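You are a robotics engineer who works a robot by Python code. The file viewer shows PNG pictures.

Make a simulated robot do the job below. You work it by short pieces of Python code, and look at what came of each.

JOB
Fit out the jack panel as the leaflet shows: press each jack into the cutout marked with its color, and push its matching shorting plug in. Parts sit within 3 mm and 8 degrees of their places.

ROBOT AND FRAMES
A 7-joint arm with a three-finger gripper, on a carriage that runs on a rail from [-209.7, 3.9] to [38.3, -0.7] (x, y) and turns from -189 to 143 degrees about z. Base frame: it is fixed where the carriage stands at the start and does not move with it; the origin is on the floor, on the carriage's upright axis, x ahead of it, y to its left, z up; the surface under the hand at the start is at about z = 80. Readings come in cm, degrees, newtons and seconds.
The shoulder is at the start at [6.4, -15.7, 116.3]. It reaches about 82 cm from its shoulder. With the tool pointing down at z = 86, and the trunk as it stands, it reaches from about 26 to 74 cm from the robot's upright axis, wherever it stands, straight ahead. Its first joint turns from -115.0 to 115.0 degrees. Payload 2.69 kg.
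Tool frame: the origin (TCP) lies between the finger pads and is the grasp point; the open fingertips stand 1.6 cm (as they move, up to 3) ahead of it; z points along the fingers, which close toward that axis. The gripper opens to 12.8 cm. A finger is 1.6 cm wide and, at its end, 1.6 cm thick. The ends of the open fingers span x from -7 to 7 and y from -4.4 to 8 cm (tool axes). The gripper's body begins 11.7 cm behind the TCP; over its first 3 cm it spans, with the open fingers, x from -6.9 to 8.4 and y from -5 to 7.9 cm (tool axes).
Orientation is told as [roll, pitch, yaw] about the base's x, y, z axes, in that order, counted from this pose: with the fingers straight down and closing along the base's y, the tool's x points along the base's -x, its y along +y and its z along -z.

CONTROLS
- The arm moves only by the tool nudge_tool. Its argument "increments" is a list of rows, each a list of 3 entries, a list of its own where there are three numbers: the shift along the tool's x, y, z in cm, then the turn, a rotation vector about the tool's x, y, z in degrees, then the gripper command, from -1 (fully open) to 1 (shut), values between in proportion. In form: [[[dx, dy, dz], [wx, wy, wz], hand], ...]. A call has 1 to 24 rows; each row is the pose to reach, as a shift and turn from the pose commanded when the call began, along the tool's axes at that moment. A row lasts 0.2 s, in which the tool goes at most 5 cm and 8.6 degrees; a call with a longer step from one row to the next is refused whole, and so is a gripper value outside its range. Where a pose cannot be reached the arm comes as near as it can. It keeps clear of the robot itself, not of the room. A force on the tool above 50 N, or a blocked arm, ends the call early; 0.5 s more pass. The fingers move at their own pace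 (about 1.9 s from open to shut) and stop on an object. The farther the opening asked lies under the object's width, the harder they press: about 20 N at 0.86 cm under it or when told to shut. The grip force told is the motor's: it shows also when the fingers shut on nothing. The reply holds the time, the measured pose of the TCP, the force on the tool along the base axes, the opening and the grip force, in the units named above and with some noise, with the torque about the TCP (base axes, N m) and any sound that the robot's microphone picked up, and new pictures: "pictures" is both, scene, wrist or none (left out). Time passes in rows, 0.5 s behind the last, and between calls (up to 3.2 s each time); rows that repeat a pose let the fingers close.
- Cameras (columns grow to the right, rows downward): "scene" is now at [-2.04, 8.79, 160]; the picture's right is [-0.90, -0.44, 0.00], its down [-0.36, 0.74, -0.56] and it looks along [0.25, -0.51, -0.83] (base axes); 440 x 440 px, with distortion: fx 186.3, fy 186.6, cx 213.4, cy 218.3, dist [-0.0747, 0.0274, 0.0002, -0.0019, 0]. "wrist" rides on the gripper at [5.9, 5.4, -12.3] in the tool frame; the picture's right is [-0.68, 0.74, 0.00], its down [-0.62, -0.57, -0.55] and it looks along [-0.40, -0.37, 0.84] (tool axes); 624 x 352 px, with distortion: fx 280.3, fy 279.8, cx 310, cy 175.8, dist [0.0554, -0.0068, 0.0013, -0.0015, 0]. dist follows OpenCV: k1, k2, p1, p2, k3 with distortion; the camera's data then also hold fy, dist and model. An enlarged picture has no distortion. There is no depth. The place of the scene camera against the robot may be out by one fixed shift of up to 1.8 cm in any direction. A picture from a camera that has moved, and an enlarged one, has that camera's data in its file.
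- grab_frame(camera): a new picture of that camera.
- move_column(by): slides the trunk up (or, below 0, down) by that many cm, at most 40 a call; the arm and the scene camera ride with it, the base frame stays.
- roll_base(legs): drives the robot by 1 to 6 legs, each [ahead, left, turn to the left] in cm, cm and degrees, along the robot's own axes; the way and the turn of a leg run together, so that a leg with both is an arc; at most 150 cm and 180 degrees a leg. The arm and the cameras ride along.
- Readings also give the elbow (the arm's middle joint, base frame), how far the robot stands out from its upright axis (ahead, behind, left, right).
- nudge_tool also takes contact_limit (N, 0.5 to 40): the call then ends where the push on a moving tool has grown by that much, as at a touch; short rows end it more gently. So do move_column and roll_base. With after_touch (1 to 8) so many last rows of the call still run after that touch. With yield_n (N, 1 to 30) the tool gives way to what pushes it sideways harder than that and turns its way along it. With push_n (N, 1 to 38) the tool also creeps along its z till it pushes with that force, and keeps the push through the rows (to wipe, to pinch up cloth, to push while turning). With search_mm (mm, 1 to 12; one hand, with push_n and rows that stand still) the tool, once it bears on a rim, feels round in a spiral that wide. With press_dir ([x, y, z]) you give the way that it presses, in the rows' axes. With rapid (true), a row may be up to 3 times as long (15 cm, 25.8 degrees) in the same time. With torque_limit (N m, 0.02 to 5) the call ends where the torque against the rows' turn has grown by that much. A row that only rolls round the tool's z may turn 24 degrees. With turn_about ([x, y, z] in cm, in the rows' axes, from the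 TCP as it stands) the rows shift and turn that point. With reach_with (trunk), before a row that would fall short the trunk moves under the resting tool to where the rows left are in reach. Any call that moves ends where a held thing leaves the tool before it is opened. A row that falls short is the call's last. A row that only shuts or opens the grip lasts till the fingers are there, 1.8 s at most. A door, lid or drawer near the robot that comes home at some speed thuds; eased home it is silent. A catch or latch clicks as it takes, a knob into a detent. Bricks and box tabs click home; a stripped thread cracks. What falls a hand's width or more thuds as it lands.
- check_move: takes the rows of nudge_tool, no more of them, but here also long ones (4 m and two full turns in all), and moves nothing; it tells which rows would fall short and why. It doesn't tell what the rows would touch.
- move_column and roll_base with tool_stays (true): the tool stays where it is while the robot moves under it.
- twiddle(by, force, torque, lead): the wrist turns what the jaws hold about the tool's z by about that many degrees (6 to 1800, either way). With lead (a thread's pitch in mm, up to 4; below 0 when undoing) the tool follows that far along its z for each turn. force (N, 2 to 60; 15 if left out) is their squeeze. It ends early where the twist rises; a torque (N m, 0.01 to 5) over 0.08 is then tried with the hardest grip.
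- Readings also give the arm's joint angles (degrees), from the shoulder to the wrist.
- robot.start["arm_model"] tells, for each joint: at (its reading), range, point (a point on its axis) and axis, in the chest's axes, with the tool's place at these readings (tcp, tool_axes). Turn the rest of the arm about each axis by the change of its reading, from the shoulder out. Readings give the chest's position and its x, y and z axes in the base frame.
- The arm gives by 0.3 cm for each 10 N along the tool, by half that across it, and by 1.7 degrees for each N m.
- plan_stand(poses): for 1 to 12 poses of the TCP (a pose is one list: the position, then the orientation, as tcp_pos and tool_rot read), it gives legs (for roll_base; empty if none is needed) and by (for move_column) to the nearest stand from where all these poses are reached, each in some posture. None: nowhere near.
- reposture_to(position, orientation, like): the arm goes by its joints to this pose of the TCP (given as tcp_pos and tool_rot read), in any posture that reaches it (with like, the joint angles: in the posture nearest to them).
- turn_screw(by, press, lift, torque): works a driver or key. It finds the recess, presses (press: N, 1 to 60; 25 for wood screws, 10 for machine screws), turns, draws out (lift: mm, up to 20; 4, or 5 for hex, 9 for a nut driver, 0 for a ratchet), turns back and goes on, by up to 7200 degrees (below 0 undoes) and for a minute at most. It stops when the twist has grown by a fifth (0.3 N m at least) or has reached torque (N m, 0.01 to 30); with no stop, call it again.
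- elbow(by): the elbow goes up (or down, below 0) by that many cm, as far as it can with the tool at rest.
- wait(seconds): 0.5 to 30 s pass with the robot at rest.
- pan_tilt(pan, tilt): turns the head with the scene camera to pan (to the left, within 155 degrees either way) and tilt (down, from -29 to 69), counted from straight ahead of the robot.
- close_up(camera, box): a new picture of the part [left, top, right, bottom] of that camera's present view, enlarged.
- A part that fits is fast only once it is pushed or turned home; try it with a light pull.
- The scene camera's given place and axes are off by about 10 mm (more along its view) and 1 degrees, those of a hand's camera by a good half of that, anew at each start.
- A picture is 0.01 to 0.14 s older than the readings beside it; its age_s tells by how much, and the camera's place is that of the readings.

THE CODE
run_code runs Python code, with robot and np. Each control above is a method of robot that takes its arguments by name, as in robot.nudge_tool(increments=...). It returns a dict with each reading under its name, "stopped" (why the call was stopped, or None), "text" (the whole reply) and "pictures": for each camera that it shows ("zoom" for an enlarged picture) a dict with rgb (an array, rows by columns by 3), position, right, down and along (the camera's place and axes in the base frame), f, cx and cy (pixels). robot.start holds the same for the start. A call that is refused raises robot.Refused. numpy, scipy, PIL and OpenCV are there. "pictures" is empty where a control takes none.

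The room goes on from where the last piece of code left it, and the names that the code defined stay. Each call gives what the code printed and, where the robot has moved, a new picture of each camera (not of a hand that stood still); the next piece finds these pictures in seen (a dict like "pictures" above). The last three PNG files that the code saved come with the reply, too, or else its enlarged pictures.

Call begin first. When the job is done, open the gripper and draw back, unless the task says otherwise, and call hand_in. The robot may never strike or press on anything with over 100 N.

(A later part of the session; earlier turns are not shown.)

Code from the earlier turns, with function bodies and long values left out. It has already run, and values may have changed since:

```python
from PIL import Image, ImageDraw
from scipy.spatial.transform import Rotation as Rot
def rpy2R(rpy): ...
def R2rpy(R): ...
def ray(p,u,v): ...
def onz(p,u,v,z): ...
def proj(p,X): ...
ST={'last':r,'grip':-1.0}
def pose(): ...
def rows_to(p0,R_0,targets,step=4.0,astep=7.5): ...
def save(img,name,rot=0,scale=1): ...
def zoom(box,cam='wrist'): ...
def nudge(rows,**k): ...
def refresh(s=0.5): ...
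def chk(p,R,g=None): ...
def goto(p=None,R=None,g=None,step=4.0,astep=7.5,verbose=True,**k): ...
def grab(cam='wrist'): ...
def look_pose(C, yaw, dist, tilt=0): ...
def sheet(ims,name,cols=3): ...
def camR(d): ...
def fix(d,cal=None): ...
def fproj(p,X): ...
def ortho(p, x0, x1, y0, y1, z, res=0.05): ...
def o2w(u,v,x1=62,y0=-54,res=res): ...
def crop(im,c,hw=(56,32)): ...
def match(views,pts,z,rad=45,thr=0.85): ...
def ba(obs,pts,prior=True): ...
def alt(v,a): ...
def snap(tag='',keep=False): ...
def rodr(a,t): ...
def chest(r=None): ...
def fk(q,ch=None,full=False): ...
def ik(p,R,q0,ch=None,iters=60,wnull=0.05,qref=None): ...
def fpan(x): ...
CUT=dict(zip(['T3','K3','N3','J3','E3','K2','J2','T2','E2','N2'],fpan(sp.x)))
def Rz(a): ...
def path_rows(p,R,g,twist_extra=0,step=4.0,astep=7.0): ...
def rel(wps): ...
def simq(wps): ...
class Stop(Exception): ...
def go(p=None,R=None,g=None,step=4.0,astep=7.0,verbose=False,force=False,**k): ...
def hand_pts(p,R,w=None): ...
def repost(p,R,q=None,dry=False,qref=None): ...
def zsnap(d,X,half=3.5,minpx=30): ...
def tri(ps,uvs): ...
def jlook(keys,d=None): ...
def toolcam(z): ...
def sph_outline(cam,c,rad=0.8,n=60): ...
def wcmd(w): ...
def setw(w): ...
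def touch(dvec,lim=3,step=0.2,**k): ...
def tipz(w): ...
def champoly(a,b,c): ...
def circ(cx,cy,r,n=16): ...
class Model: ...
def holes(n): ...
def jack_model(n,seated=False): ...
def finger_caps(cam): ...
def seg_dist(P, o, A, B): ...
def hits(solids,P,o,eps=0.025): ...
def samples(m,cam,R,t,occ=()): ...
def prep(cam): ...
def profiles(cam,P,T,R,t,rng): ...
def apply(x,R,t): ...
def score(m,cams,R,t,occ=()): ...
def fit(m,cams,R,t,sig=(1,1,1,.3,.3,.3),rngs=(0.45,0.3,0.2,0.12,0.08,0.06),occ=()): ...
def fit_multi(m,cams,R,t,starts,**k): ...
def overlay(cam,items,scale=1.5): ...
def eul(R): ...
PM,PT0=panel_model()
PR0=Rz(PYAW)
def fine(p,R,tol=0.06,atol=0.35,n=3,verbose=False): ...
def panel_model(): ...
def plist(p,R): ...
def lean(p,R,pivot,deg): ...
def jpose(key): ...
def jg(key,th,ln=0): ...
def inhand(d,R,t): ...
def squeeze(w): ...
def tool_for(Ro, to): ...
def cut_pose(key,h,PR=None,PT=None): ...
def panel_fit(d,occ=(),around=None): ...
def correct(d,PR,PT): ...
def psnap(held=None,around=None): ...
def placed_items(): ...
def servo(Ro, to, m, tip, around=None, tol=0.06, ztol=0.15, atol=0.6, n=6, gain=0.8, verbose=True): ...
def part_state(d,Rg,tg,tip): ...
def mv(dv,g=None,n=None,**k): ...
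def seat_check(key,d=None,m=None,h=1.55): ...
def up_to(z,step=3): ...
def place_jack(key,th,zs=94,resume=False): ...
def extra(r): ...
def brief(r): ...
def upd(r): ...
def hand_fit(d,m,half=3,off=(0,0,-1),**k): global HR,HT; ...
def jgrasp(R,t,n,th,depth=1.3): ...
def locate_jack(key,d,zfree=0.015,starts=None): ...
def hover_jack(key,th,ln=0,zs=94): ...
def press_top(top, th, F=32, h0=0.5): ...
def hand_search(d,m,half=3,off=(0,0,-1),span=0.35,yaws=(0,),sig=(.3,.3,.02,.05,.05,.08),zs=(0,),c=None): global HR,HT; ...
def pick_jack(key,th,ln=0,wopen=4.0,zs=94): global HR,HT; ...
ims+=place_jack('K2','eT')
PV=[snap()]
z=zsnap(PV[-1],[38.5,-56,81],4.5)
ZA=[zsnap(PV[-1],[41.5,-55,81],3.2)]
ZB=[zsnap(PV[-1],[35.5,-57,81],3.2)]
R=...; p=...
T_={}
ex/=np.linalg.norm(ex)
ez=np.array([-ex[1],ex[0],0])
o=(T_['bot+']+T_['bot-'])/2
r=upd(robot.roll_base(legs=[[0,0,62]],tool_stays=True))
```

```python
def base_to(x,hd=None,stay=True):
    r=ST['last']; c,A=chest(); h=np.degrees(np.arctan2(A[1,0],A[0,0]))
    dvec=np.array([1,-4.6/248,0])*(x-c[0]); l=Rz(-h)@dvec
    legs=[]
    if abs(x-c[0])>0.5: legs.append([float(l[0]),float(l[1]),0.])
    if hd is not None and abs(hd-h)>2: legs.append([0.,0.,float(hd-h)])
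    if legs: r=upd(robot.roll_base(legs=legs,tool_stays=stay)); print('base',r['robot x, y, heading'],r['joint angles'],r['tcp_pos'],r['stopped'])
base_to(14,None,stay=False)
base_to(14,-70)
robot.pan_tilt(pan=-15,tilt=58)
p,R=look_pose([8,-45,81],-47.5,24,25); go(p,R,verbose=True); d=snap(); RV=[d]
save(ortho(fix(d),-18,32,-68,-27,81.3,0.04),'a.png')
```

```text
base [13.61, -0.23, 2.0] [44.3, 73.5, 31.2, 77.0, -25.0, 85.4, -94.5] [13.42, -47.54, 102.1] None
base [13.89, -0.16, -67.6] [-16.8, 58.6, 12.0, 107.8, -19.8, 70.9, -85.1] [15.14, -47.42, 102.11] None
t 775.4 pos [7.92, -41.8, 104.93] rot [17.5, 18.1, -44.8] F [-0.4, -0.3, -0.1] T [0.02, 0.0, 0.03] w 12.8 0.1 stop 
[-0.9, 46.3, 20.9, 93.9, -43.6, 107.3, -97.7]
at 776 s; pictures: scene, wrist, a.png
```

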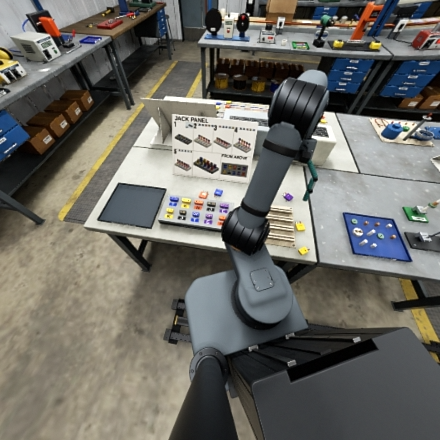

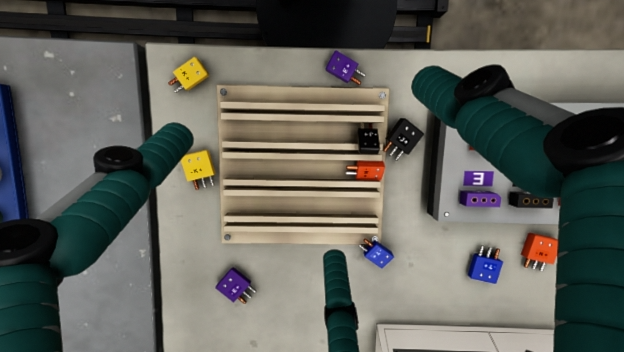

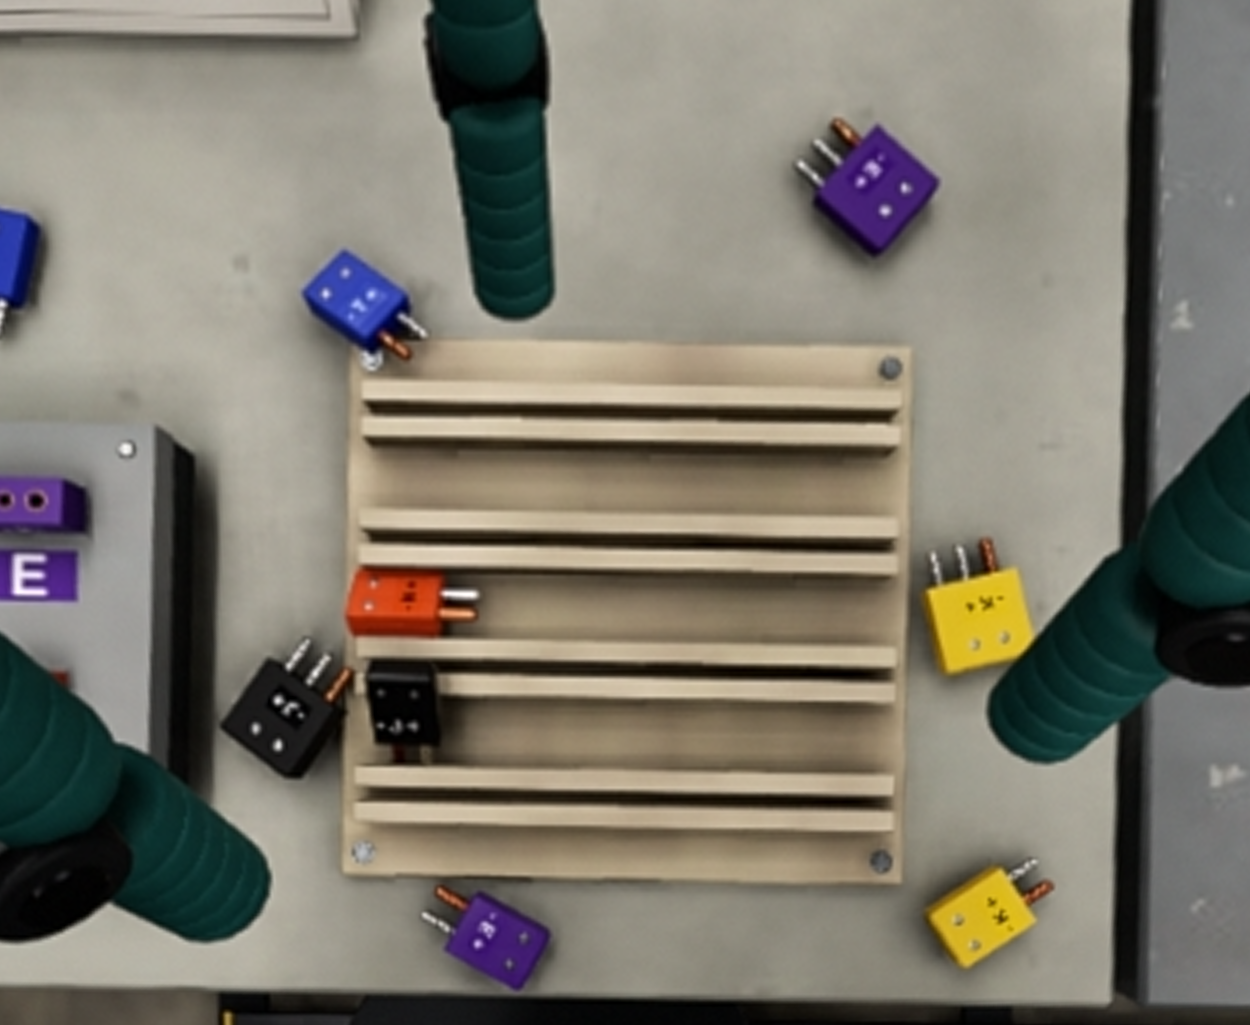

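```python
RZ=[]
for yaw,tilt in [(-47.5,10),(35,0),(-137.5,8)]:
    p,R=look_pose([17,-42,81.5],yaw,13,tilt); go(p,R,g=wcmd(10)); d=snap(); RV.append(d); RZ.append(zsnap(d,[17.5,-41.5,81.3],5)); print(d['pt'],d['joints'])
sheet([np.array(Image.fromarray(z['rgb']).resize((936,525),Image.BICUBIC)) for z in RZ],'a.png',2)
sheet([v['rgb'] for v in RV[1:]],'b.png')
```

```text
[ 17.13 -36.84  93.76] [-23.3, 67.2, 14.4, 130.5, -19.1, 51.9, -73.7]
[  9.73 -40.96  91.81] [-9.8, 65.3, 15.9, 133.4, -9.5, 35.4, -167.4]
[ 22.33 -41.9   93.03] [-28.5, 71.1, 17.0, 127.8, 0.6, 45.1, 5.0]
at 787 s; pictures: scene, wrist, a.png, b.png
```

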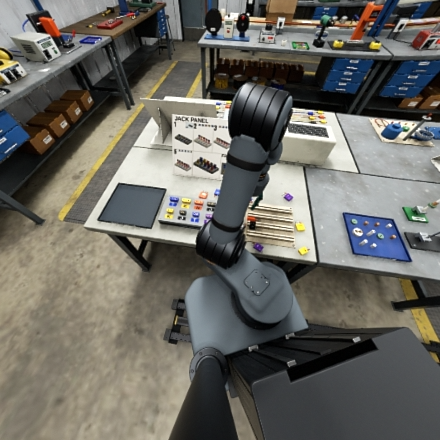

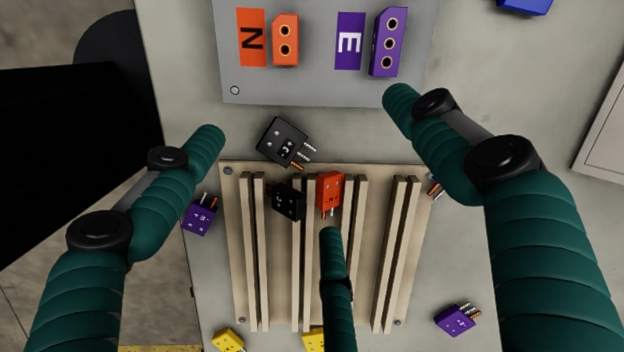

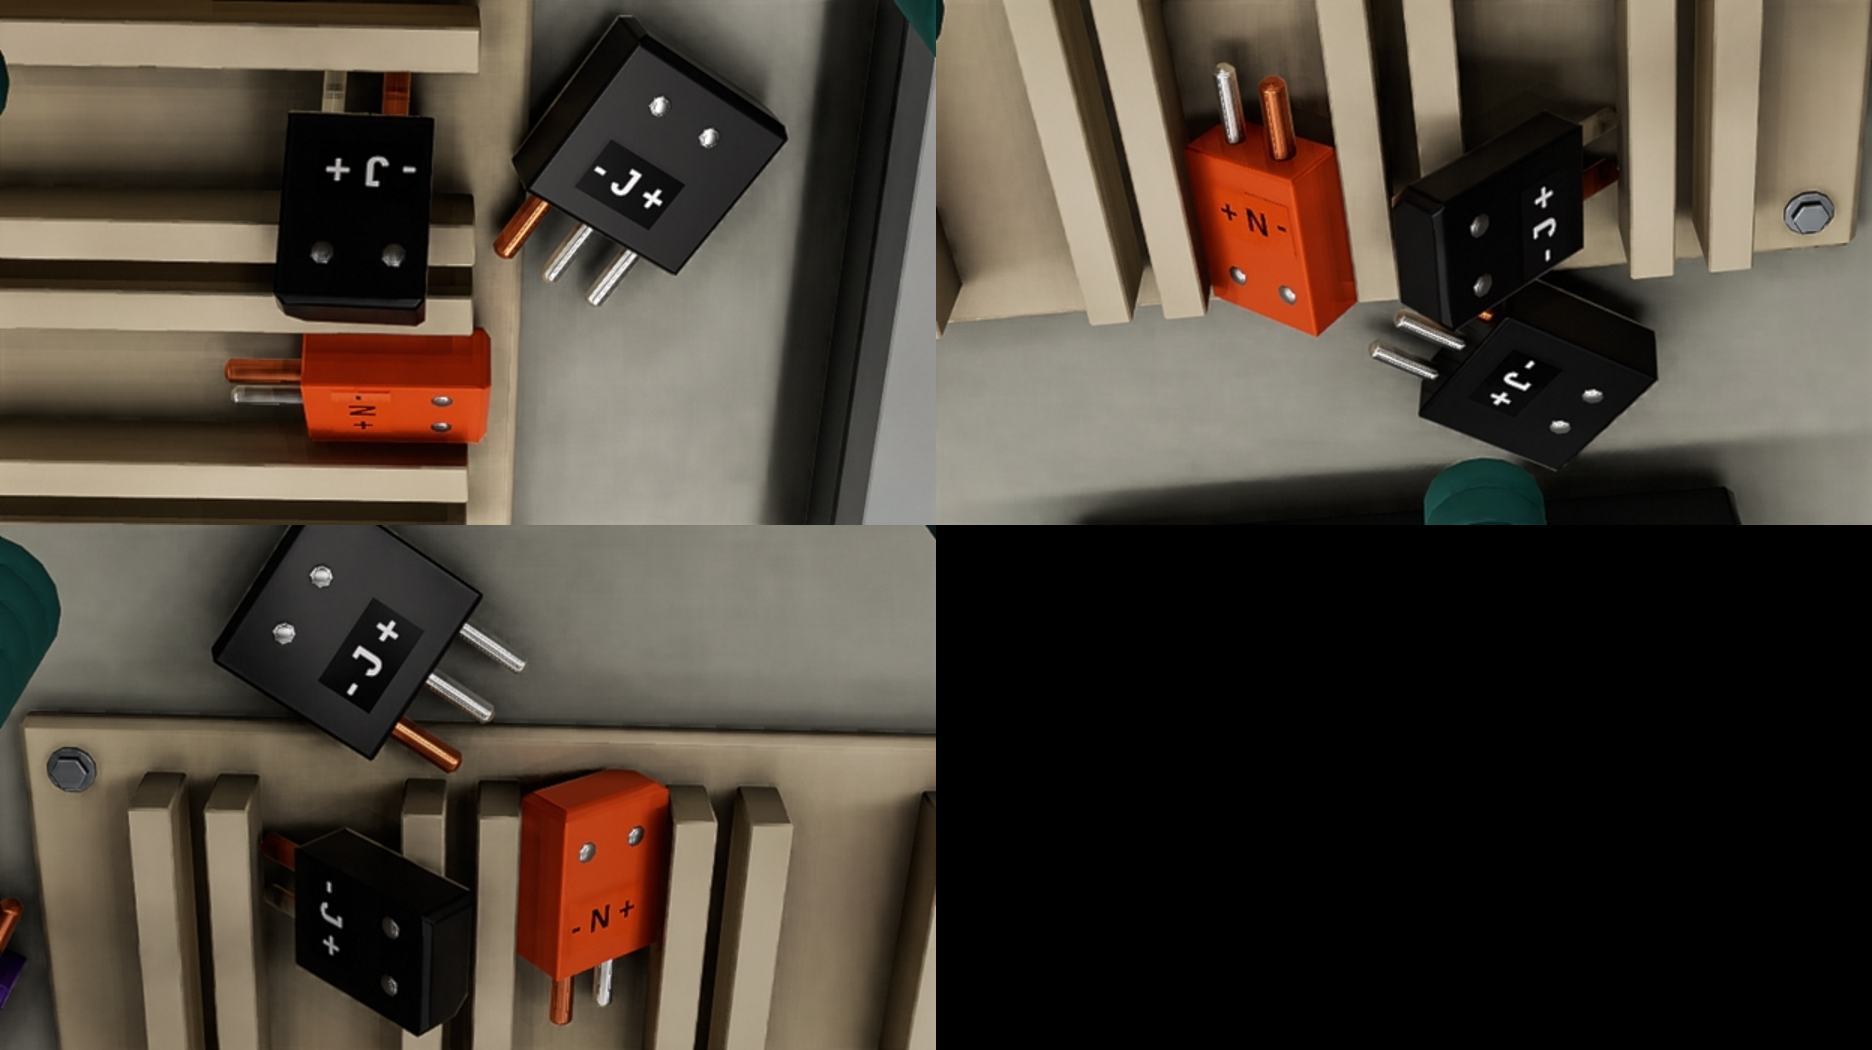

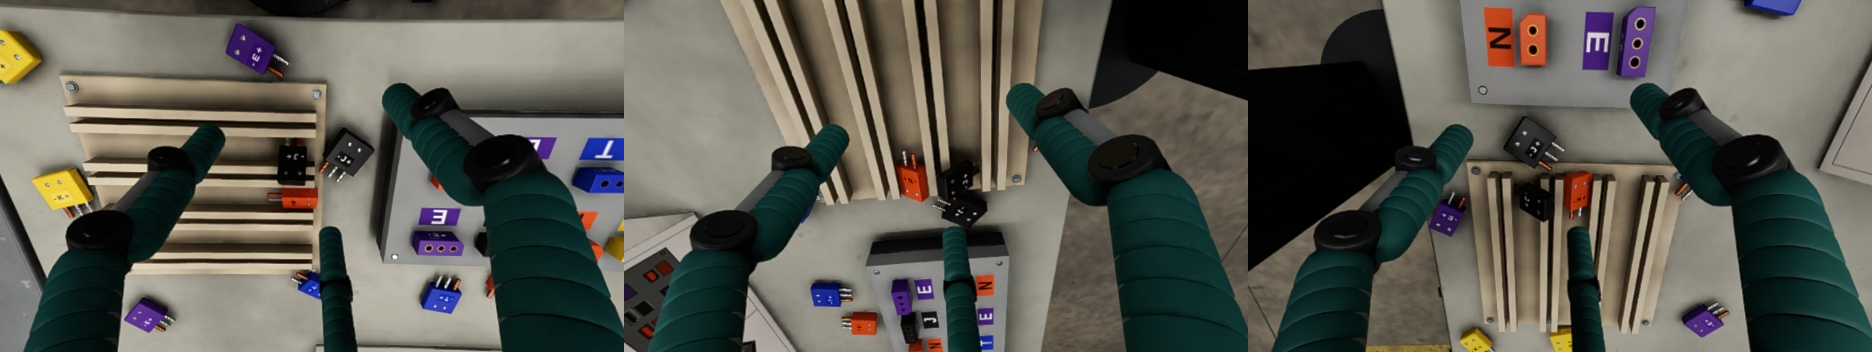

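```python
def s15(u): return ((u[0]+.5)/1.5-.5,(u[1]+.5)/1.5-.5)
for n,us in [('1f out',[None,(815,269),(129,283)]),('1f in',[None,(774,273),(171,283)]),('1b in',[(479,29),(738,276),(204,284)]),('1b out',[(479,72),(695,279),(248,285)]),
             ('2f out',[(475,221),None,(401,288)]),('2f in',[(474,265),None,(444,289)]),('2b in',[(472,297),None,(478,290)]),('3f out',[(467,464),(269,316),(673,296)]),('3f in',[(467,501),(228,319),(717,297)]),('3b in',[None,(195,322),(749,298)]),('3b out',[None,(152,325),(792,299)]),
             ('plate corner',[None,(921,243),(24,203)]),('J2 s-',[(394,256),(546,285),(391,402)]),('J2 s+',[(321,253),(543,225),(390,462)]),('N2 s-',[(441,401),(351,295),(587,327)]),('N2 s+',[(441,427),(303,275),(636,310)]),
             ('J2 bot-',[(434,117),(647,253),(295,347)]),('J2 bot+',[(289,113),(646,133),(296,440)]),('N2 pin-',[(224,370),(335,76),(561,498)]),('N2 pin+',[(231,395),(289,64),(603,481)]),('J3 s-',[(660,106),(656,395),(284,108)]),('J3 s+',[(709,137),(624,427),(321,51)]),('J3 pin0',[(546,279),(463,313),(491,192)])]:
    ii=[i for i in range(3) if us[i]]; T_[n],e=tri([RZ[i] for i in ii],[s15(us[i]) for i in ii]); print(n,T_[n],round(e,2))
```

```text
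1f out [ 17.61 -35.25  82.37] 0.05
1f in [ 17.61 -36.    82.36] 0.06
1b in [ 17.6  -36.65  82.38] 0.05
1b out [ 17.59 -37.42  82.36] 0.05
2f out [ 17.54 -40.23  82.32] 0.02
2f in [ 17.55 -41.04  82.39] 0.01
2b in [ 17.52 -41.66  82.4 ] 0.02
3f out [ 17.44 -45.23  82.37] 0.02
3f in [ 17.43 -46.03  82.38] 0.04
3b in [ 17.4  -46.63  82.36] 0.01
3b out [ 17.38 -47.43  82.35] 0.02
plate corner [ 18.48 -32.92  80.72] 0.11
J2 s- [ 16.13 -40.13  84.04] 0.05
J2 s+ [ 14.9  -40.08  84.05] 0.05
N2 s- [ 16.94 -43.65  82.68] 0.04
N2 s+ [ 16.92 -44.6   81.95] 0.06
J2 bot- [ 16.67 -38.23  82.73] 0.18
J2 bot+ [ 14.32 -38.15  82.42] 0.03
N2 pin- [ 12.8  -43.31  82.06] 0.06
N2 pin+ [ 12.8  -44.17  81.44] 0.08
J3 s- [ 20.81 -38.19  81.8 ] 0.05
J3 s+ [ 21.78 -38.85  81.57] 0.04
J3 pin0 [ 18.92 -41.85  81.02] 0.1
at 787 s; pictures: none, as the robot has not moved
```

```python
PA={3:1.825,2:1.27}; PH=3.5; PB=0.635
def plug_model(n,pins=True,zcut=0.0):
    m=Model(); a=PA[n]; poly=champoly(a,PB,0.38); top=champoly(a-0.14,PB-0.14,0.30)
    m.prism(poly,0,PH-0.14)
    m.solid(top,PH-0.2,PH)
    for i in range(5): m.seg([*top[i],PH],[*top[(i+1)%5],PH],0.7)
    for sg in (1,-1):
        for x in (-0.74,0.47): m.ring([x,sg*(PB+0.03),2.6],[1,0,0],[0,0,1],0.2,1.2,10)
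    if pins:
        for i,x in enumerate(holes(n)):
            r_=0.238 if i==0 else 0.198
            m.cyl.append((x,r_,-1.32,-0.05)); m.solid(circ(x,0,r_*0.92,8),-1.42,0)
            m.seg([x-0.1,0,-1.52],[x+0.1,0,-1.52],0.8,0.1)
    return m.done()
PLM={2:plug_model(2),3:plug_model(3)}; PLS={2:plug_model(2,False),3:plug_model(3,False)}
ZT=80.1
def flat(bx,by,az):
    # back face up; az = direction from the pins to the back end; (bx,by) = middle of the body
    z=np.array([np.cos(np.radians(az)),np.sin(np.radians(az)),0]); y=np.array([0,0,-1.]); R=np.stack([np.cross(y,z),y,z],1)
    return R,np.array([bx,by,ZT+PB])-z*1.75
def from_pts(n,sm,sp,third,third_local):
    L=np.array([[-0.74,-0.66,2.6],[0.47,-0.66,2.6],third_local]); Wd=np.array([sm,sp,third])
    r_,_=Rot.align_vectors(Wd-Wd.mean(0),L-L.mean(0)); R=r_.as_matrix(); return R,Wd.mean(0)-R@L.mean(0)
def o4(u,v): return 32-u*0.04,-68+v*0.04
PP={'E3':flat(*o4(877,188),133),'K3':flat(*o4(979,620),103),'K2':flat(*o4(980,917),35),'E2':flat(*o4(497,941),152),'T2':flat(*o4(357,300),-42),
    'N3':flat(40.55,-55.05,77),'T3':flat(34.0,-56.9,-101),
    'J2':from_pts(2,T_['J2 s-'],T_['J2 s+'],T_['J2 bot+'],[1.27,-0.635,0]),'N2':from_pts(2,T_['N2 s-'],T_['N2 s+'],T_['N2 pin-'],[-0.555,0,-1.5]),'J3':from_pts(3,T_['J3 s-'],T_['J3 s+'],T_['J3 pin0'],[0,0,-1.5])}
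def pinfo(R,t):
    return f"c {t+R[:,2]*1.75} az {np.degrees(np.arctan2(R[1,2],R[0,2])):.1f} el {np.degrees(np.arcsin(R[2,2])):.1f} roll {np.degrees(np.arcsin(R[2,0])):.1f}"
ims=[]
for key in ['J2','N2','J3']:
    n=int(key[1]); occ=[(PLM[int(k_[1])],*PP[k_]) for k_ in ['J2','N2','J3'] if k_!=key]
    R,t,info=fit(PLM[n],RZ,*PP[key],sig=(.2,.2,.2,.1,.1,.1),rngs=(.2,.15,.1,.07),occ=occ); PP[key]=(R,t); print(key,pinfo(R,t),info)
ims=[overlay(z,[(PLM[int(k_[1])],*PP[k_]) for k_ in ['J2','N2','J3']],1.5) for z in RZ]
R,t,info=fit(PLM[3],ZA,*PP['N3'],sig=(.3,.3,.1,.02,.02,.1)); PP['N3']=(R,t); print('N3',pinfo(R,t),info); ims.append(overlay(ZA[1],[(PLM[3],R,t)]))
R,t,info=fit(PLM[3],ZB,*PP['T3'],sig=(.5,.5,.1,.02,.02,.1),rngs=(.8,.5,.3,.2,.1,.07)); PP['T3']=(R,t); print('T3',pinfo(R,t),info)
sheet(ims,'a.png',2)
```

```text
J2 c [ 15.45 -39.91  82.98] az -93.7 el 42.4 roll -1.4 {'n': 649, 'inl': 0.72, 'sd': array([0.01, 0.01, 0.01, 0.24, 0.29, 0.27])}
N2 c [ 16.08 -43.78  81.71] az -1.2 el 0.2 roll -38.1 {'n': 575, 'inl': 0.67, 'sd': array([0.01, 0.01, 0.02, 0.37, 0.35, 0.18])}
J3 c [ 20.77 -39.2   81.01] az 55.1 el 0.9 roll -12.2 {'n': 691, 'inl': 0.63, 'sd': array([0.01, 0.01, 0.01, 0.31, 0.32, 0.17])}
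N3 c [ 40.47 -54.98  80.65] az 76.8 el 0.2 roll -0.6 {'n': 695, 'inl': 0.78, 'sd': array([0.  , 0.01, 0.01, 0.26, 0.3 , 0.14])}
T3 c [ 33.92 -56.79  80.32] az -101.0 el -1.1 roll -0.7 {'n': 147, 'inl': 0.74, 'sd': array([0.02, 0.01, 0.03, 0.63, 0.71, 0.49])}
at 787 s; pictures: a.png
```

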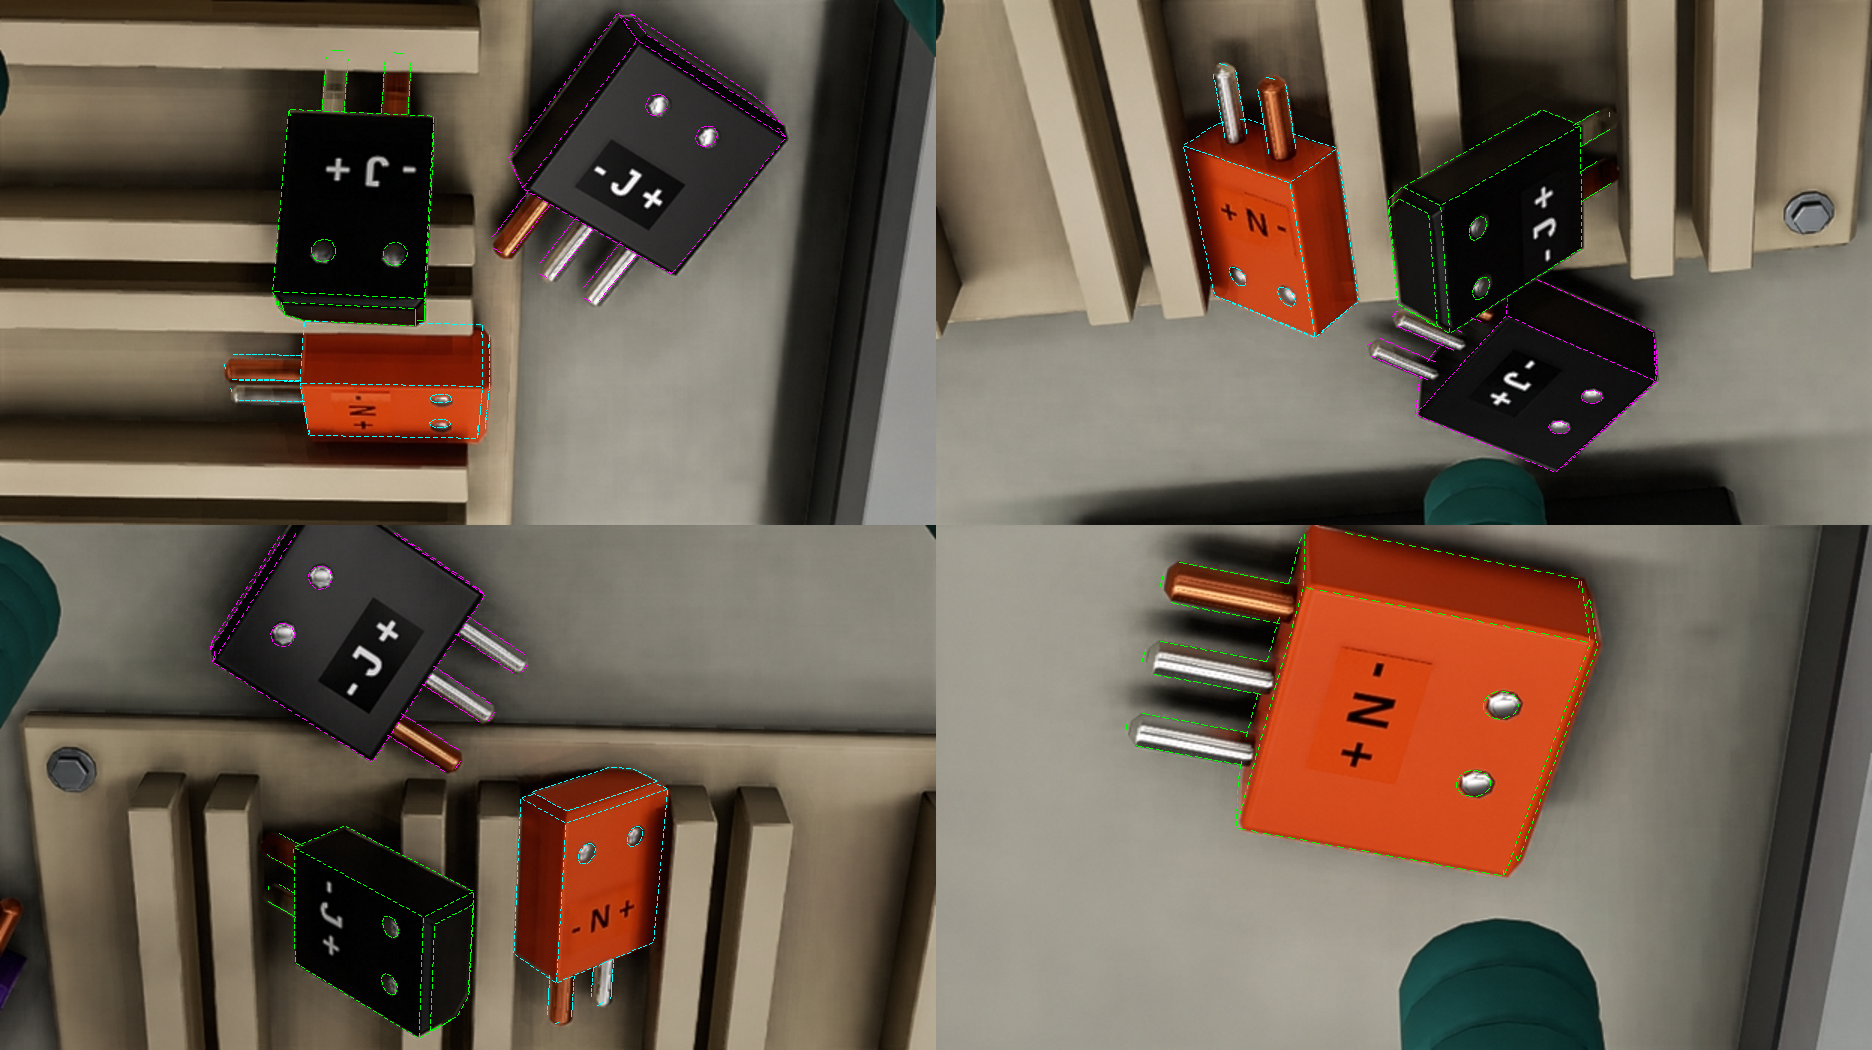

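```python
RYAW=-1.08; RR0=Rz(RYAW); RT0=np.array([17.5,-43.83,82.37])   # rack frame: origin at the rails' +x ends, middle, top
SLOT=[7.5,2.5,-2.5,-7.5]
up_to(97); p,R=look_pose([3,-57,81],-47.5,17,8); go(p,R,g=-1); d=snap(); RV.append(d); f_=fix(d)
save(ortho(f_,-30,30,-95,-35,80.1,0.05),'a.png'); save(ortho(f_,-10,22,-66,-42,82.37,0.03),'b.png')
```

```text
at 792 s; pictures: scene, wrist, a.png, b.png
```

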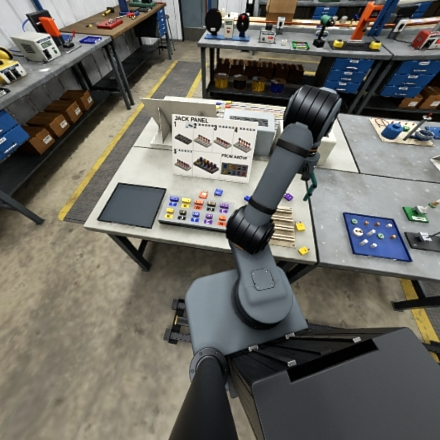

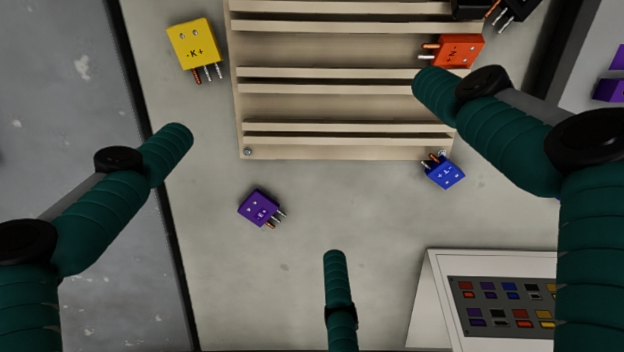

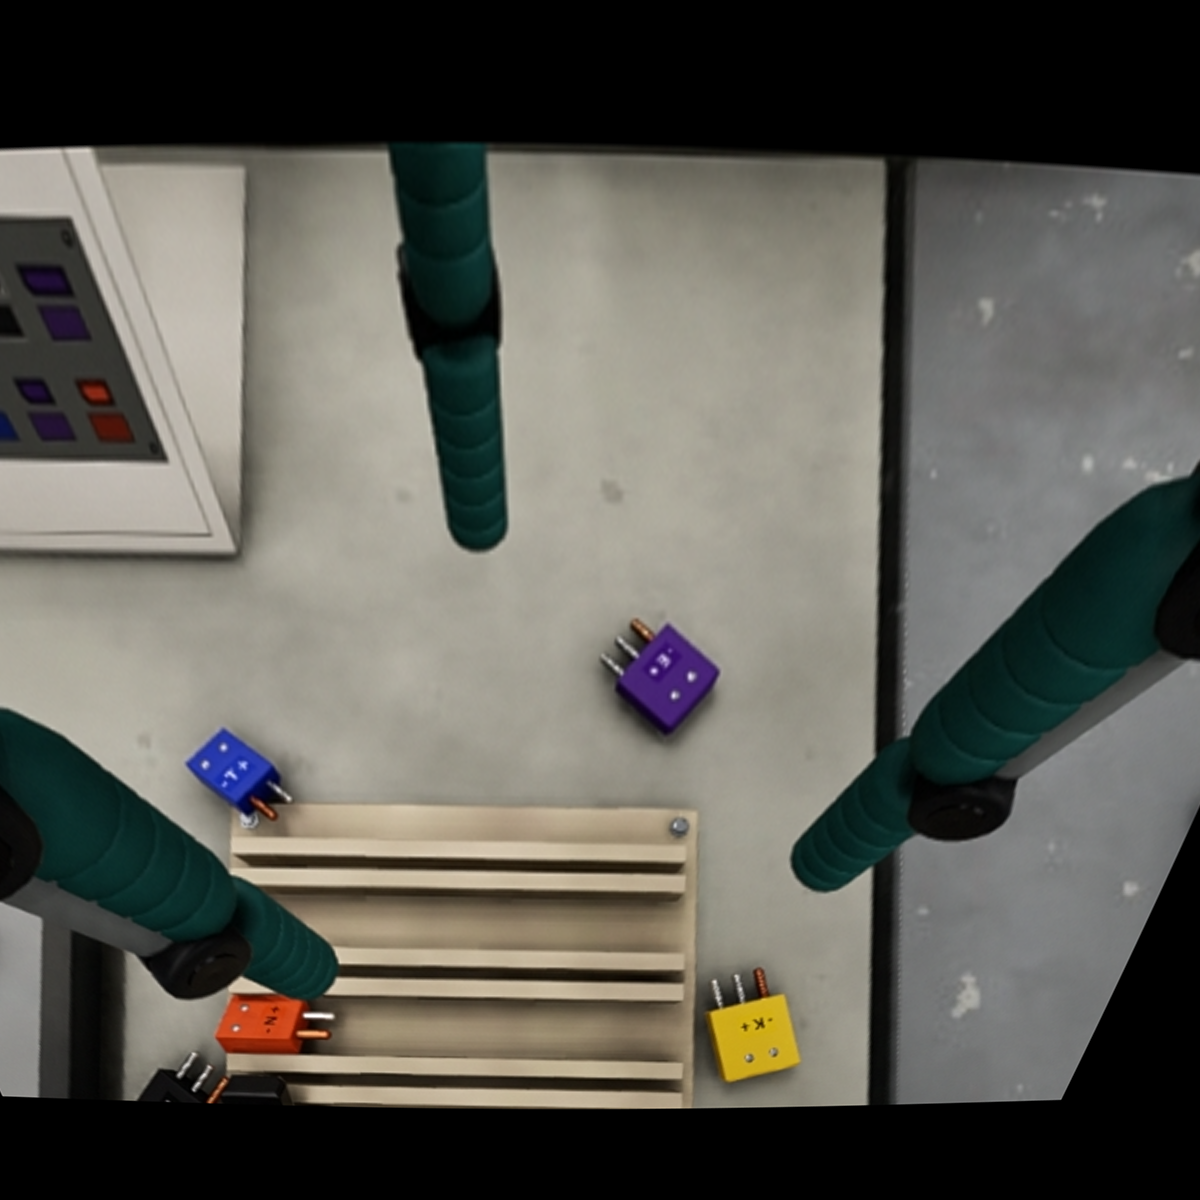

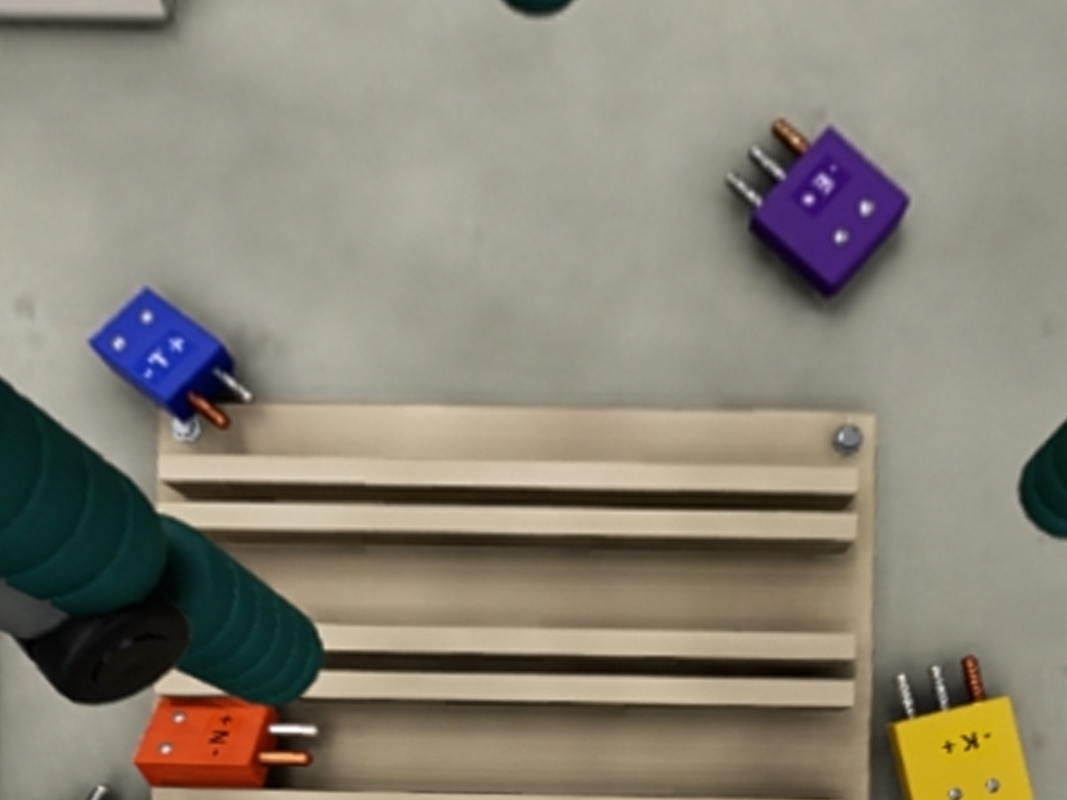

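```python
def rack_model():
    m=Model()
    for s_ in SLOT:
        for y0,y1 in [(s_+0.31,s_+1.1),(s_-1.1,s_-0.31)]:
            P=np.array([[-21,y0],[0,y0],[0,y1],[-21,y1]]); m.solid(P,-1.67,0)
            for i in range(4): m.seg([*P[i],0],[*P[(i+1)%4],0],1,0.3 if i%2==0 else 0.15)
    return m.done()
RM=rack_model()
occ=[(PLM[int(k_[1])],*PP[k_]) for k_ in PP]
R_,t_,info=fit(RM,[fix(v) for v in RV]+RZ,RR0,RT0,sig=(.2,.2,.1,.002,.002,.01),rngs=(.25,.15,.1),occ=occ); print(t_,eul(R_),info)
RR0=Rz(eul(R_)[2]); RT0=t_
for key in ['E3','K3','K2','E2','T2']:
    n=int(key[1]); cams=[fix(v) for v in RV]
    R,t,info=fit_multi(PLM[n],cams,*PP[key],[[0]*6,[0,0,0,0,0,.1],[0,0,0,0,0,-.1]],sig=(.5,.5,.3 if key=='T2' else .02,.2 if key=='T2' else .01,.2 if key=='T2' else .01,.2),rngs=(.6,.4,.3,.2,.15)); PP[key]=(R,t); print(key,pinfo(R,t),info['inl'])
PP['T3']=flat(33.92,-56.85,-101)
def boxes(skip=()):
    B=[('table',np.eye(3),np.array([0,-80,70.05]),np.array([150,52,10.])),
       ('plate',RR0,RT0+RR0@[-10.5,0,-2.0],np.array([11.4,10.7,0.35])),
       ('panel',PR0,PT0-[0,-0.6,2],np.array([16.6,7.6,2.0])),
       ('leaflet',Rot.from_euler('xz',[14,-1.1],degrees=True).as_matrix(),np.array([39.1,-67.6-15*np.sin(np.radians(14))-.3,80+15*np.cos(np.radians(14))]),np.array([21.4,0.5,16])),
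       ('instruments',np.eye(3),np.array([0,-110,92]),np.array([45,20,14]))]
    for s_ in SLOT:
        for o in (0.705,-0.705): B.append(('rail',RR0,RT0+RR0@[-10.5,s_+o,-0.85],np.array([10.5,0.4,0.85])))
    for k_ in CUT: B.append(('jack'+k_,PR0,cut_pose(k_,0.78)[1],np.array([2.03 if k_[1]=='3' else 1.47,0.82,0.78])))
    for k_,(R,t) in PP.items():
        if k_ in skip: continue
        B.append((k_,R,t+R[:,2]*1.75,np.array([PA[int(k_[1])],PB,1.75]))); B.append((k_+'pins',R,t-R[:,2]*.75,np.array([holes(int(k_[1]))[-1]+.24,.24,.75])))
    return B
def hand_spheres(w):
    S=[]; tz=tipz(w); r_=w/2+0.8; z=np.array([0,0,1.])
    for nm,a in zip('TBA',np.radians([90,210,330])):
        e=np.array([np.cos(a),np.sin(a),0])
        for s_ in np.arange(0.8,7.6,0.35): S.append((*(e*r_+z*(tz-s_)),0.8,nm+'tip' if s_<1 else nm))
        for s_ in np.arange(3.3,7.6,0.5): S.append((*(e*(r_+0.55)+z*(tz-s_)),1.15,nm+'kn'))
        for f in np.linspace(0,1,8): S.append((*((e*(r_+.3)+z*(tz-7.5))*(1-f)+f*(e*3.4-12*z)),1.1,nm+'prox'))
    for a in np.radians(np.arange(0,360,20)):
        for zz in (-12.7,-15,-17.5,-20): S.append((4.3*np.cos(a),4.3*np.sin(a),zz,1.0,'body'))
    S.append((6.3,5.8,-13.4,2.7,'cam'))
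    for zz in (-23,-26,-29): S.append((0,0,zz,6.5,'wrist'))
    return np.array([s_[:3] for s_ in S]),np.array([s_[3] for s_ in S]),[s_[4] for s_ in S]
def clear(p,R,w,skip=(),top=4,ignore=()):
    C_,rad,nm=hand_spheres(w); X=C_@R.T+p; out=[]
    for name,Rb,tb,h in boxes(skip):
        if name in ignore: continue
        q=np.abs((X-tb)@Rb)-h; dd=np.linalg.norm(np.maximum(q,0),axis=1)+np.minimum(q.max(1),0)-rad
        if name=='table':
            tip=np.array([n_.endswith('tip') or len(n_)==1 for n_ in nm]); out.append((round(float(dd[tip].min()),2),'table','tips')); dd=np.where(tip,99,dd)
        i=dd.argmin(); out.append((round(float(dd[i]),2),name,nm[i]))
    return sorted(out)[:top]
FAZ={'T':90,'B':210,'A':330}
def wpinch(width): return 2*((width+1.6)/np.sqrt(3)-0.8)
def side_grasp(Rp,tp,n,theta,F='T',zp=2.3,yp=-0.2,third='pins'):
    # pinch the narrow sides; the hand leans by theta over the back end; finger F is the free one
    th=np.radians(theta); z=np.array([0,np.cos(th),-np.sin(th)]); u=np.array([0,-np.sin(th),-np.cos(th)])*(1 if third=='pins' else -1)
    Rl=np.stack([np.cross(u,z),u,z],1)@Rz(90-FAZ[F]); wc=wpinch(2*PA[n]); r_=wc/2+0.8
    pl=np.array([0,yp,zp])+u*r_/2-z*(tipz(wc)-0.8)
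    return Rp@pl+tp,Rp@Rl
def rack_pose(x,slot=3,h=0,RR=None,RT=None):
    RR=RR0 if RR is None else RR; RT=RT0 if RT is None else RT
    return RR,RT+RR@[x-17.5,SLOT[slot],h]
for F in 'TA':
    for nm,(Rp,tp) in [('pick',PP['E3']),('rack',rack_pose(4))]:
        p,R=side_grasp(Rp,tp,3,55,F); best=None
        sols=[ik(p,R,[0,40,50,80,j5,j6,j7],iters=80,qref=[0,40,50,80,j5,j6,j7]) for j5,j6 in [(-20,60),(-100,80),(80,80)] for j7 in (-120,0,120)]
        print(F,nm,p,R2rpy(R),clear(p,R,5.6,['E3']))
        for q,e,ea in sols:
            if e+ea<0.2: print('     ',q)
```

```text
[ 17.44 -43.83  82.41] [-0.1   0.02 -1.11] {'n': 5129, 'inl': 0.6, 'sd': array([0.01, 0.  , 0.01, 0.04, 0.04, 0.01])}
E3 c [ -3.17 -60.47  80.7 ] az 136.9 el -1.0 roll -0.2 0.38
K3 c [ -7.26 -43.1   80.79] az 102.7 el -0.0 roll -0.3 0.41
K2 c [ -7.32 -31.2   80.71] az 34.0 el -0.7 roll -0.7 0.31
E2 c [ 12.12 -30.24  80.67] az 151.0 el -0.4 roll -0.1 0.41
T2 c [ 17.79 -55.99  80.99] az -38.3 el -6.3 roll -5.3 0.3
T pick [ -4.28 -59.42  83.38] [  56.02   -0.19 -133.11] [(-0.2, 'table', 'tips'), (0.61, 'table', 'Akn'), (0.8, 'plate', 'Akn'), (1.4, 'rail', 'Akn')]
      [ 24.99  55.99  70.1   81.07  37.1   79.86 -82.77]
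      [ 24.26  56.87  70.32  80.41  36.71  80.21 -82.53]
      [ 22.42  59.06  70.9   78.7   35.71  81.12 -81.92]
      [ 19.09  62.98  72.06  75.38  33.93  82.88 -80.77]
      [ 39.92  37.13  66.65  91.87 -93.32 -73.85 134.16]
      [ 27.36  53.11  69.41  83.11  38.4   78.75 -83.53]
      [ 25.79  55.03  69.86  81.77  37.54  79.48 -83.03]
T rack [  3.75 -53.77  85.64] [-35.     0.   178.89] [(0.76, 'plate', 'Ttip'), (0.92, 'table', 'tips'), (1.68, 'rail', 'Btip'), (1.69, 'rail', 'Btip')]
      [ 19.03  18.61  70.88  49.56 -46.21 114.77  39.61]
      [ 19.87  17.52  70.65  50.09 -45.86 114.37  40.08]
      [ 20.66  16.49  70.44  50.56 -45.54 114.04  40.49]
      [ 13.18  26.14  73.04  44.62 -49.24 118.52  35.68]
      [ 17.14  21.05  71.47  48.21 -47.07 115.77  38.48]
      [ 18.2   19.68  71.13  48.99 -46.57 115.18  39.13]
      [ 19.45  18.06  70.76  49.83 -46.03 114.57  39.85]
      [ 20.3   16.96  70.53  50.35 -45.68 114.19  40.31]
      [ 21.11  15.9   70.33  50.81 -45.37 113.85  40.72]
A pick [ -4.28 -59.42  83.38] [-36.38  46.04  91.09] [(-0.2, 'table', 'tips'), (0.61, 'table', 'Bkn'), (0.8, 'plate', 'Bkn'), (1.4, 'rail', 'Bkn')]
      [24.99 55.99 70.1  81.07 37.1  79.86 37.23]
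      [24.26 56.87 70.32 80.41 36.71 80.21 37.47]
      [  39.92   37.13   66.65   91.87  -93.32  -73.85 -105.84]
      [19.09 62.98 72.06 75.38 33.93 82.88 39.23]
      [29.18 50.87 68.93 84.6  39.41 77.94 35.91]
      [27.36 53.11 69.41 83.11 38.4  78.75 36.47]
      [25.79 55.03 69.86 81.77 37.54 79.48 36.97]
A rack [  3.75 -53.77  85.64] [ 19.3  -29.78  53.72] [(0.76, 'plate', 'Atip'), (0.92, 'table', 'tips'), (1.68, 'rail', 'Ttip'), (1.69, 'rail', 'Btip')]
      [ 19.03  18.61  70.88  49.56 -46.21 114.77 159.61]
      [ 19.87  17.52  70.65  50.09 -45.86 114.37 160.08]
      [ 17.14  21.05  71.47  48.21 -47.07 115.77 158.48]
      [ 19.45  18.06  70.76  49.83 -46.03 114.57 159.85]
      [ 20.3   16.96  70.53  50.35 -45.68 114.19 160.31]
at 792 s; pictures: none, as the robot has not moved
```

```python
def safe(p,R,g=None,skip=(),margin=0.5,**k):
    p0,R_0=pose(); g=ST['grip'] if g is None else g
    wps,tw=path_rows(p,R,g,0,1.0,3.0)
    if abs(tw)>20:
        q,worst=simq(path_rows(p,R,g,0)[0])
        if worst>1 or abs(q[6])>166:
            w2,_=path_rows(p,R,g,-360*np.sign(tw)); q2,worst2=simq(w2)
            if worst2<1 and abs(q2[6])<abs(q[6]): wps=path_rows(p,R,g,-360*np.sign(tw),1.0,3.0)[0]
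    w0=ST['last']['grip_width']; w1=max(6.4*(1-g),0.3) if not ST.get('holding') else w0
    c0=clear(p0,R_0,w0,skip,1)[0][0]
    worst=min(min(clear(a,b,w_,skip,1)[0] for w_ in {w0,w1}) for a,b,_ in wps)
    if worst[0]<min(margin,c0-0.1): raise Stop(f'path too close: {worst}')
    return go(p,R,g,**k)
def locate_plug(key,d,flat_=True,wide=False,half=3.8):
    n=int(key[1]); R,t=PP[key]; c=zsnap(d,t+R[:,2]*1.0,half)
    occ=[(PLM[int(k_[1])],*PP[k_]) for k_ in PP if k_!=key and np.linalg.norm(PP[k_][1]-t)<9]
    starts=[[0]*6]+([[a,b,0,0,0,0] for a,b in [(.35,0),(-.35,0),(0,.35),(0,-.35)]]+[[0,0,0,0,0,.1],[0,0,0,0,0,-.1]] if wide else [])
    R,t,info=fit_multi(PLM[n],[c],R,t,starts,sig=(1,1,.02,.004,.004,.3) if flat_ else (.3,.3,.05,.05,.05,.1),occ=occ)
    print(key,pinfo(R,t),info['n'],info['inl'],info['score'])
    if flat_:
        cc=t+R[:,2]*1.75; PP[key]=flat(cc[0],cc[1],np.degrees(np.arctan2(R[1,2],R[0,2])))
    else: PP[key]=(R,t)
    return R,t,overlay(c,[(PLM[n],R,t)],1.0)
ZT=80.07
for k_ in ['E3','K3','K2','E2','N3','T3']:
    R,t=PP[k_]; cc=t+R[:,2]*1.75; PP[k_]=flat(cc[0],cc[1],np.degrees(np.arctan2(R[1,2],R[0,2])))
key='E3'; p,R=side_grasp(*PP[key],3,55)
safe([0,-56,97],rpy2R([0,0,-125]),g=wcmd(6.2),verbose=True)
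safe(p+[0,0,10]-2*R[:,2],R,verbose=True)
safe(p+[0,0,3]-2*R[:,2],R,verbose=True)
d=snap(); R_,t_,im=locate_plug(key,d,wide=True); save(im,'a.png',scale=1.5)
```

```text
t 794.7 pos [0.14, -56.12, 96.96] rot [-0.1, -0.1, -124.8] F [-0.1, 0.3, 0.7] T [-0.01, 0.0, -0.01] w 6.21 0.0 stop 
[-1.6, 55.3, 36.4, 80.6, -20.8, 74.1, -17.3]
t 796.7 pos [-5.67, -58.25, 94.43] rot [55.1, 0.0, -133.0] F [0.0, -0.3, -0.5] T [-0.03, 0.0, 0.06] w 6.14 0.1 stop 
[20.3, 63.3, 55.2, 81.0, 26.2, 91.2, -74.4]
t 797.6 pos [-5.33, -58.38, 87.64] rot [55.1, 0.1, -133.0] F [0.7, -0.3, -0.4] T [-0.04, 0.02, 0.0] w 6.14 0.1 stop 
[20.5, 62.9, 65.1, 78.9, 30.4, 85.2, -78.6]
E3 c [ -3.08 -60.48  80.7 ] az 138.1 el 0.0 roll -0.0 182 0.87 7.57
at 798 s; pictures: scene, wrist, a.png
```

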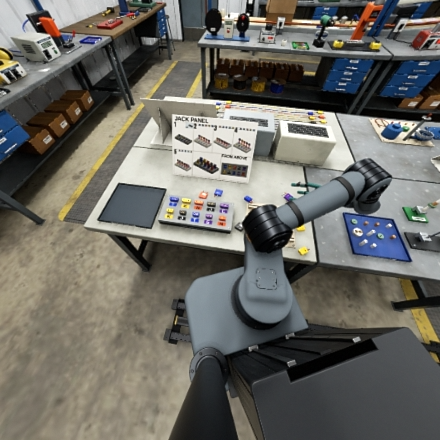

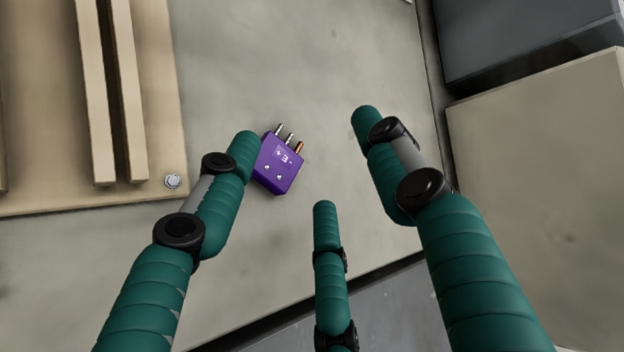

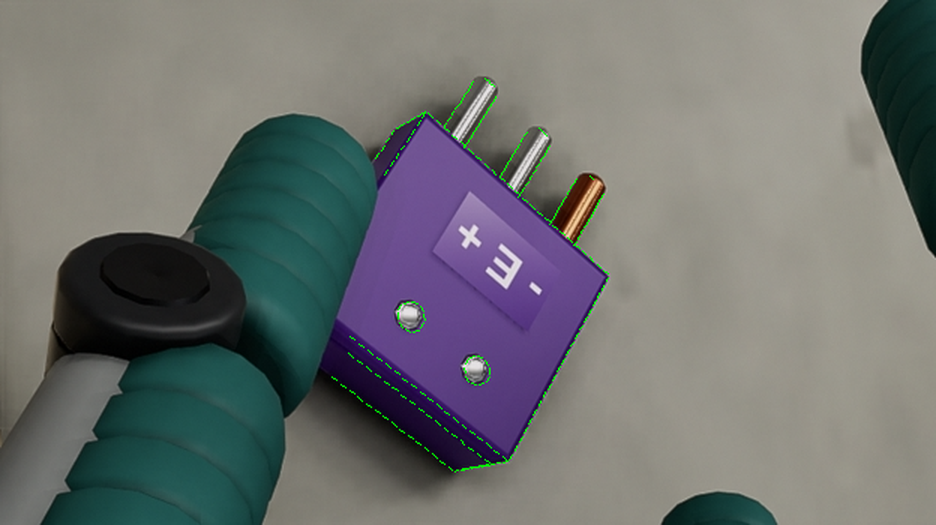

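```python
n=3; wc=wpinch(2*PA[n]); print(wc)
p,R=side_grasp(*PP[key],n,55); safe(p+[0,0,1.6],R,g=wcmd(wc+1.3),skip=[key],margin=0.2)
d=fine(p+[0,0,0.7],R,tol=0.12,atol=0.6,n=3); R_,t_,im=locate_plug(key,d); ims=[im]
p,R=side_grasp(*PP[key],n,55); print('err',PP[key][0].T@(p+[0,0,.7]-d['pt']))
setw(wc+0.5); d=fine(p+[0,0,0.5],R,tol=0.1,atol=0.6,n=2)
r=touch([0,0,-1.0],2.5,0.08); brief(r); d=snap(); print('height over plan',d['pt']-p); R_,t_,im=locate_plug(key,d); ims.append(im)
HR,HT=inhand(d,R_,t_)
def rel_state(n,theta=55,F='T'):
    p,R=side_grasp(np.eye(3),np.zeros(3),n,theta,F); Rr=R@HR; return f"shift {R@HT+p} rot {eul(Rr)}"
print(rel_state(n))
for w_ in [wc-0.3,wc-1.0]:
    r=squeeze(w_); d=snap(); Ro,to,info,c=hand_fit(d,PLM[n],3.8,(0,0,1),sig=(.1,.1,.1,.08,.08,.08),rngs=(.35,.25,.15,.1,.07)); print(r['grip_width'],r['grip_force'],ST['last']['mean force'],rel_state(n),info['n'],info['inl']); ims.append(overlay(c,[(PLM[n],Ro,to)],1))
sheet(ims,'a.png',2)
```

```text
4.462177826491072
E3 c [ -3.09 -60.49  80.7 ] az 138.3 el 0.0 roll 0.0 224 0.77 7.28
err [ 0.01  0.02 -0.03]
t 805.6 pos [-4.19, -59.42, 83.74] rot [54.9, 0.0, -131.7] F [1.3, 0.3, 0.1] T [-0.02, 0.01, -0.02] w 5.01 0.1 stop stopped in row 5: the force on the tool changed by as much as was aske
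height over plan [0.06 0.07 0.29]
E3 c [ -3.12 -60.33  80.7 ] az 138.1 el 0.0 roll 0.0 206 0.77 7.25
shift [0.   0.29 0.13] rot [-0.07  0.22  0.01]
4.34 3.9 [-0.07, -0.43, -0.12] shift [-0.04  0.31  0.13] rot [2.54 1.32 1.6 ] 182 0.92
4.3 16.2 [0.13, 0.27, -0.42] shift [-0.06  0.34  0.11] rot [2.88 1.38 2.24] 180 0.88
at 814 s; pictures: scene, wrist, a.png
```

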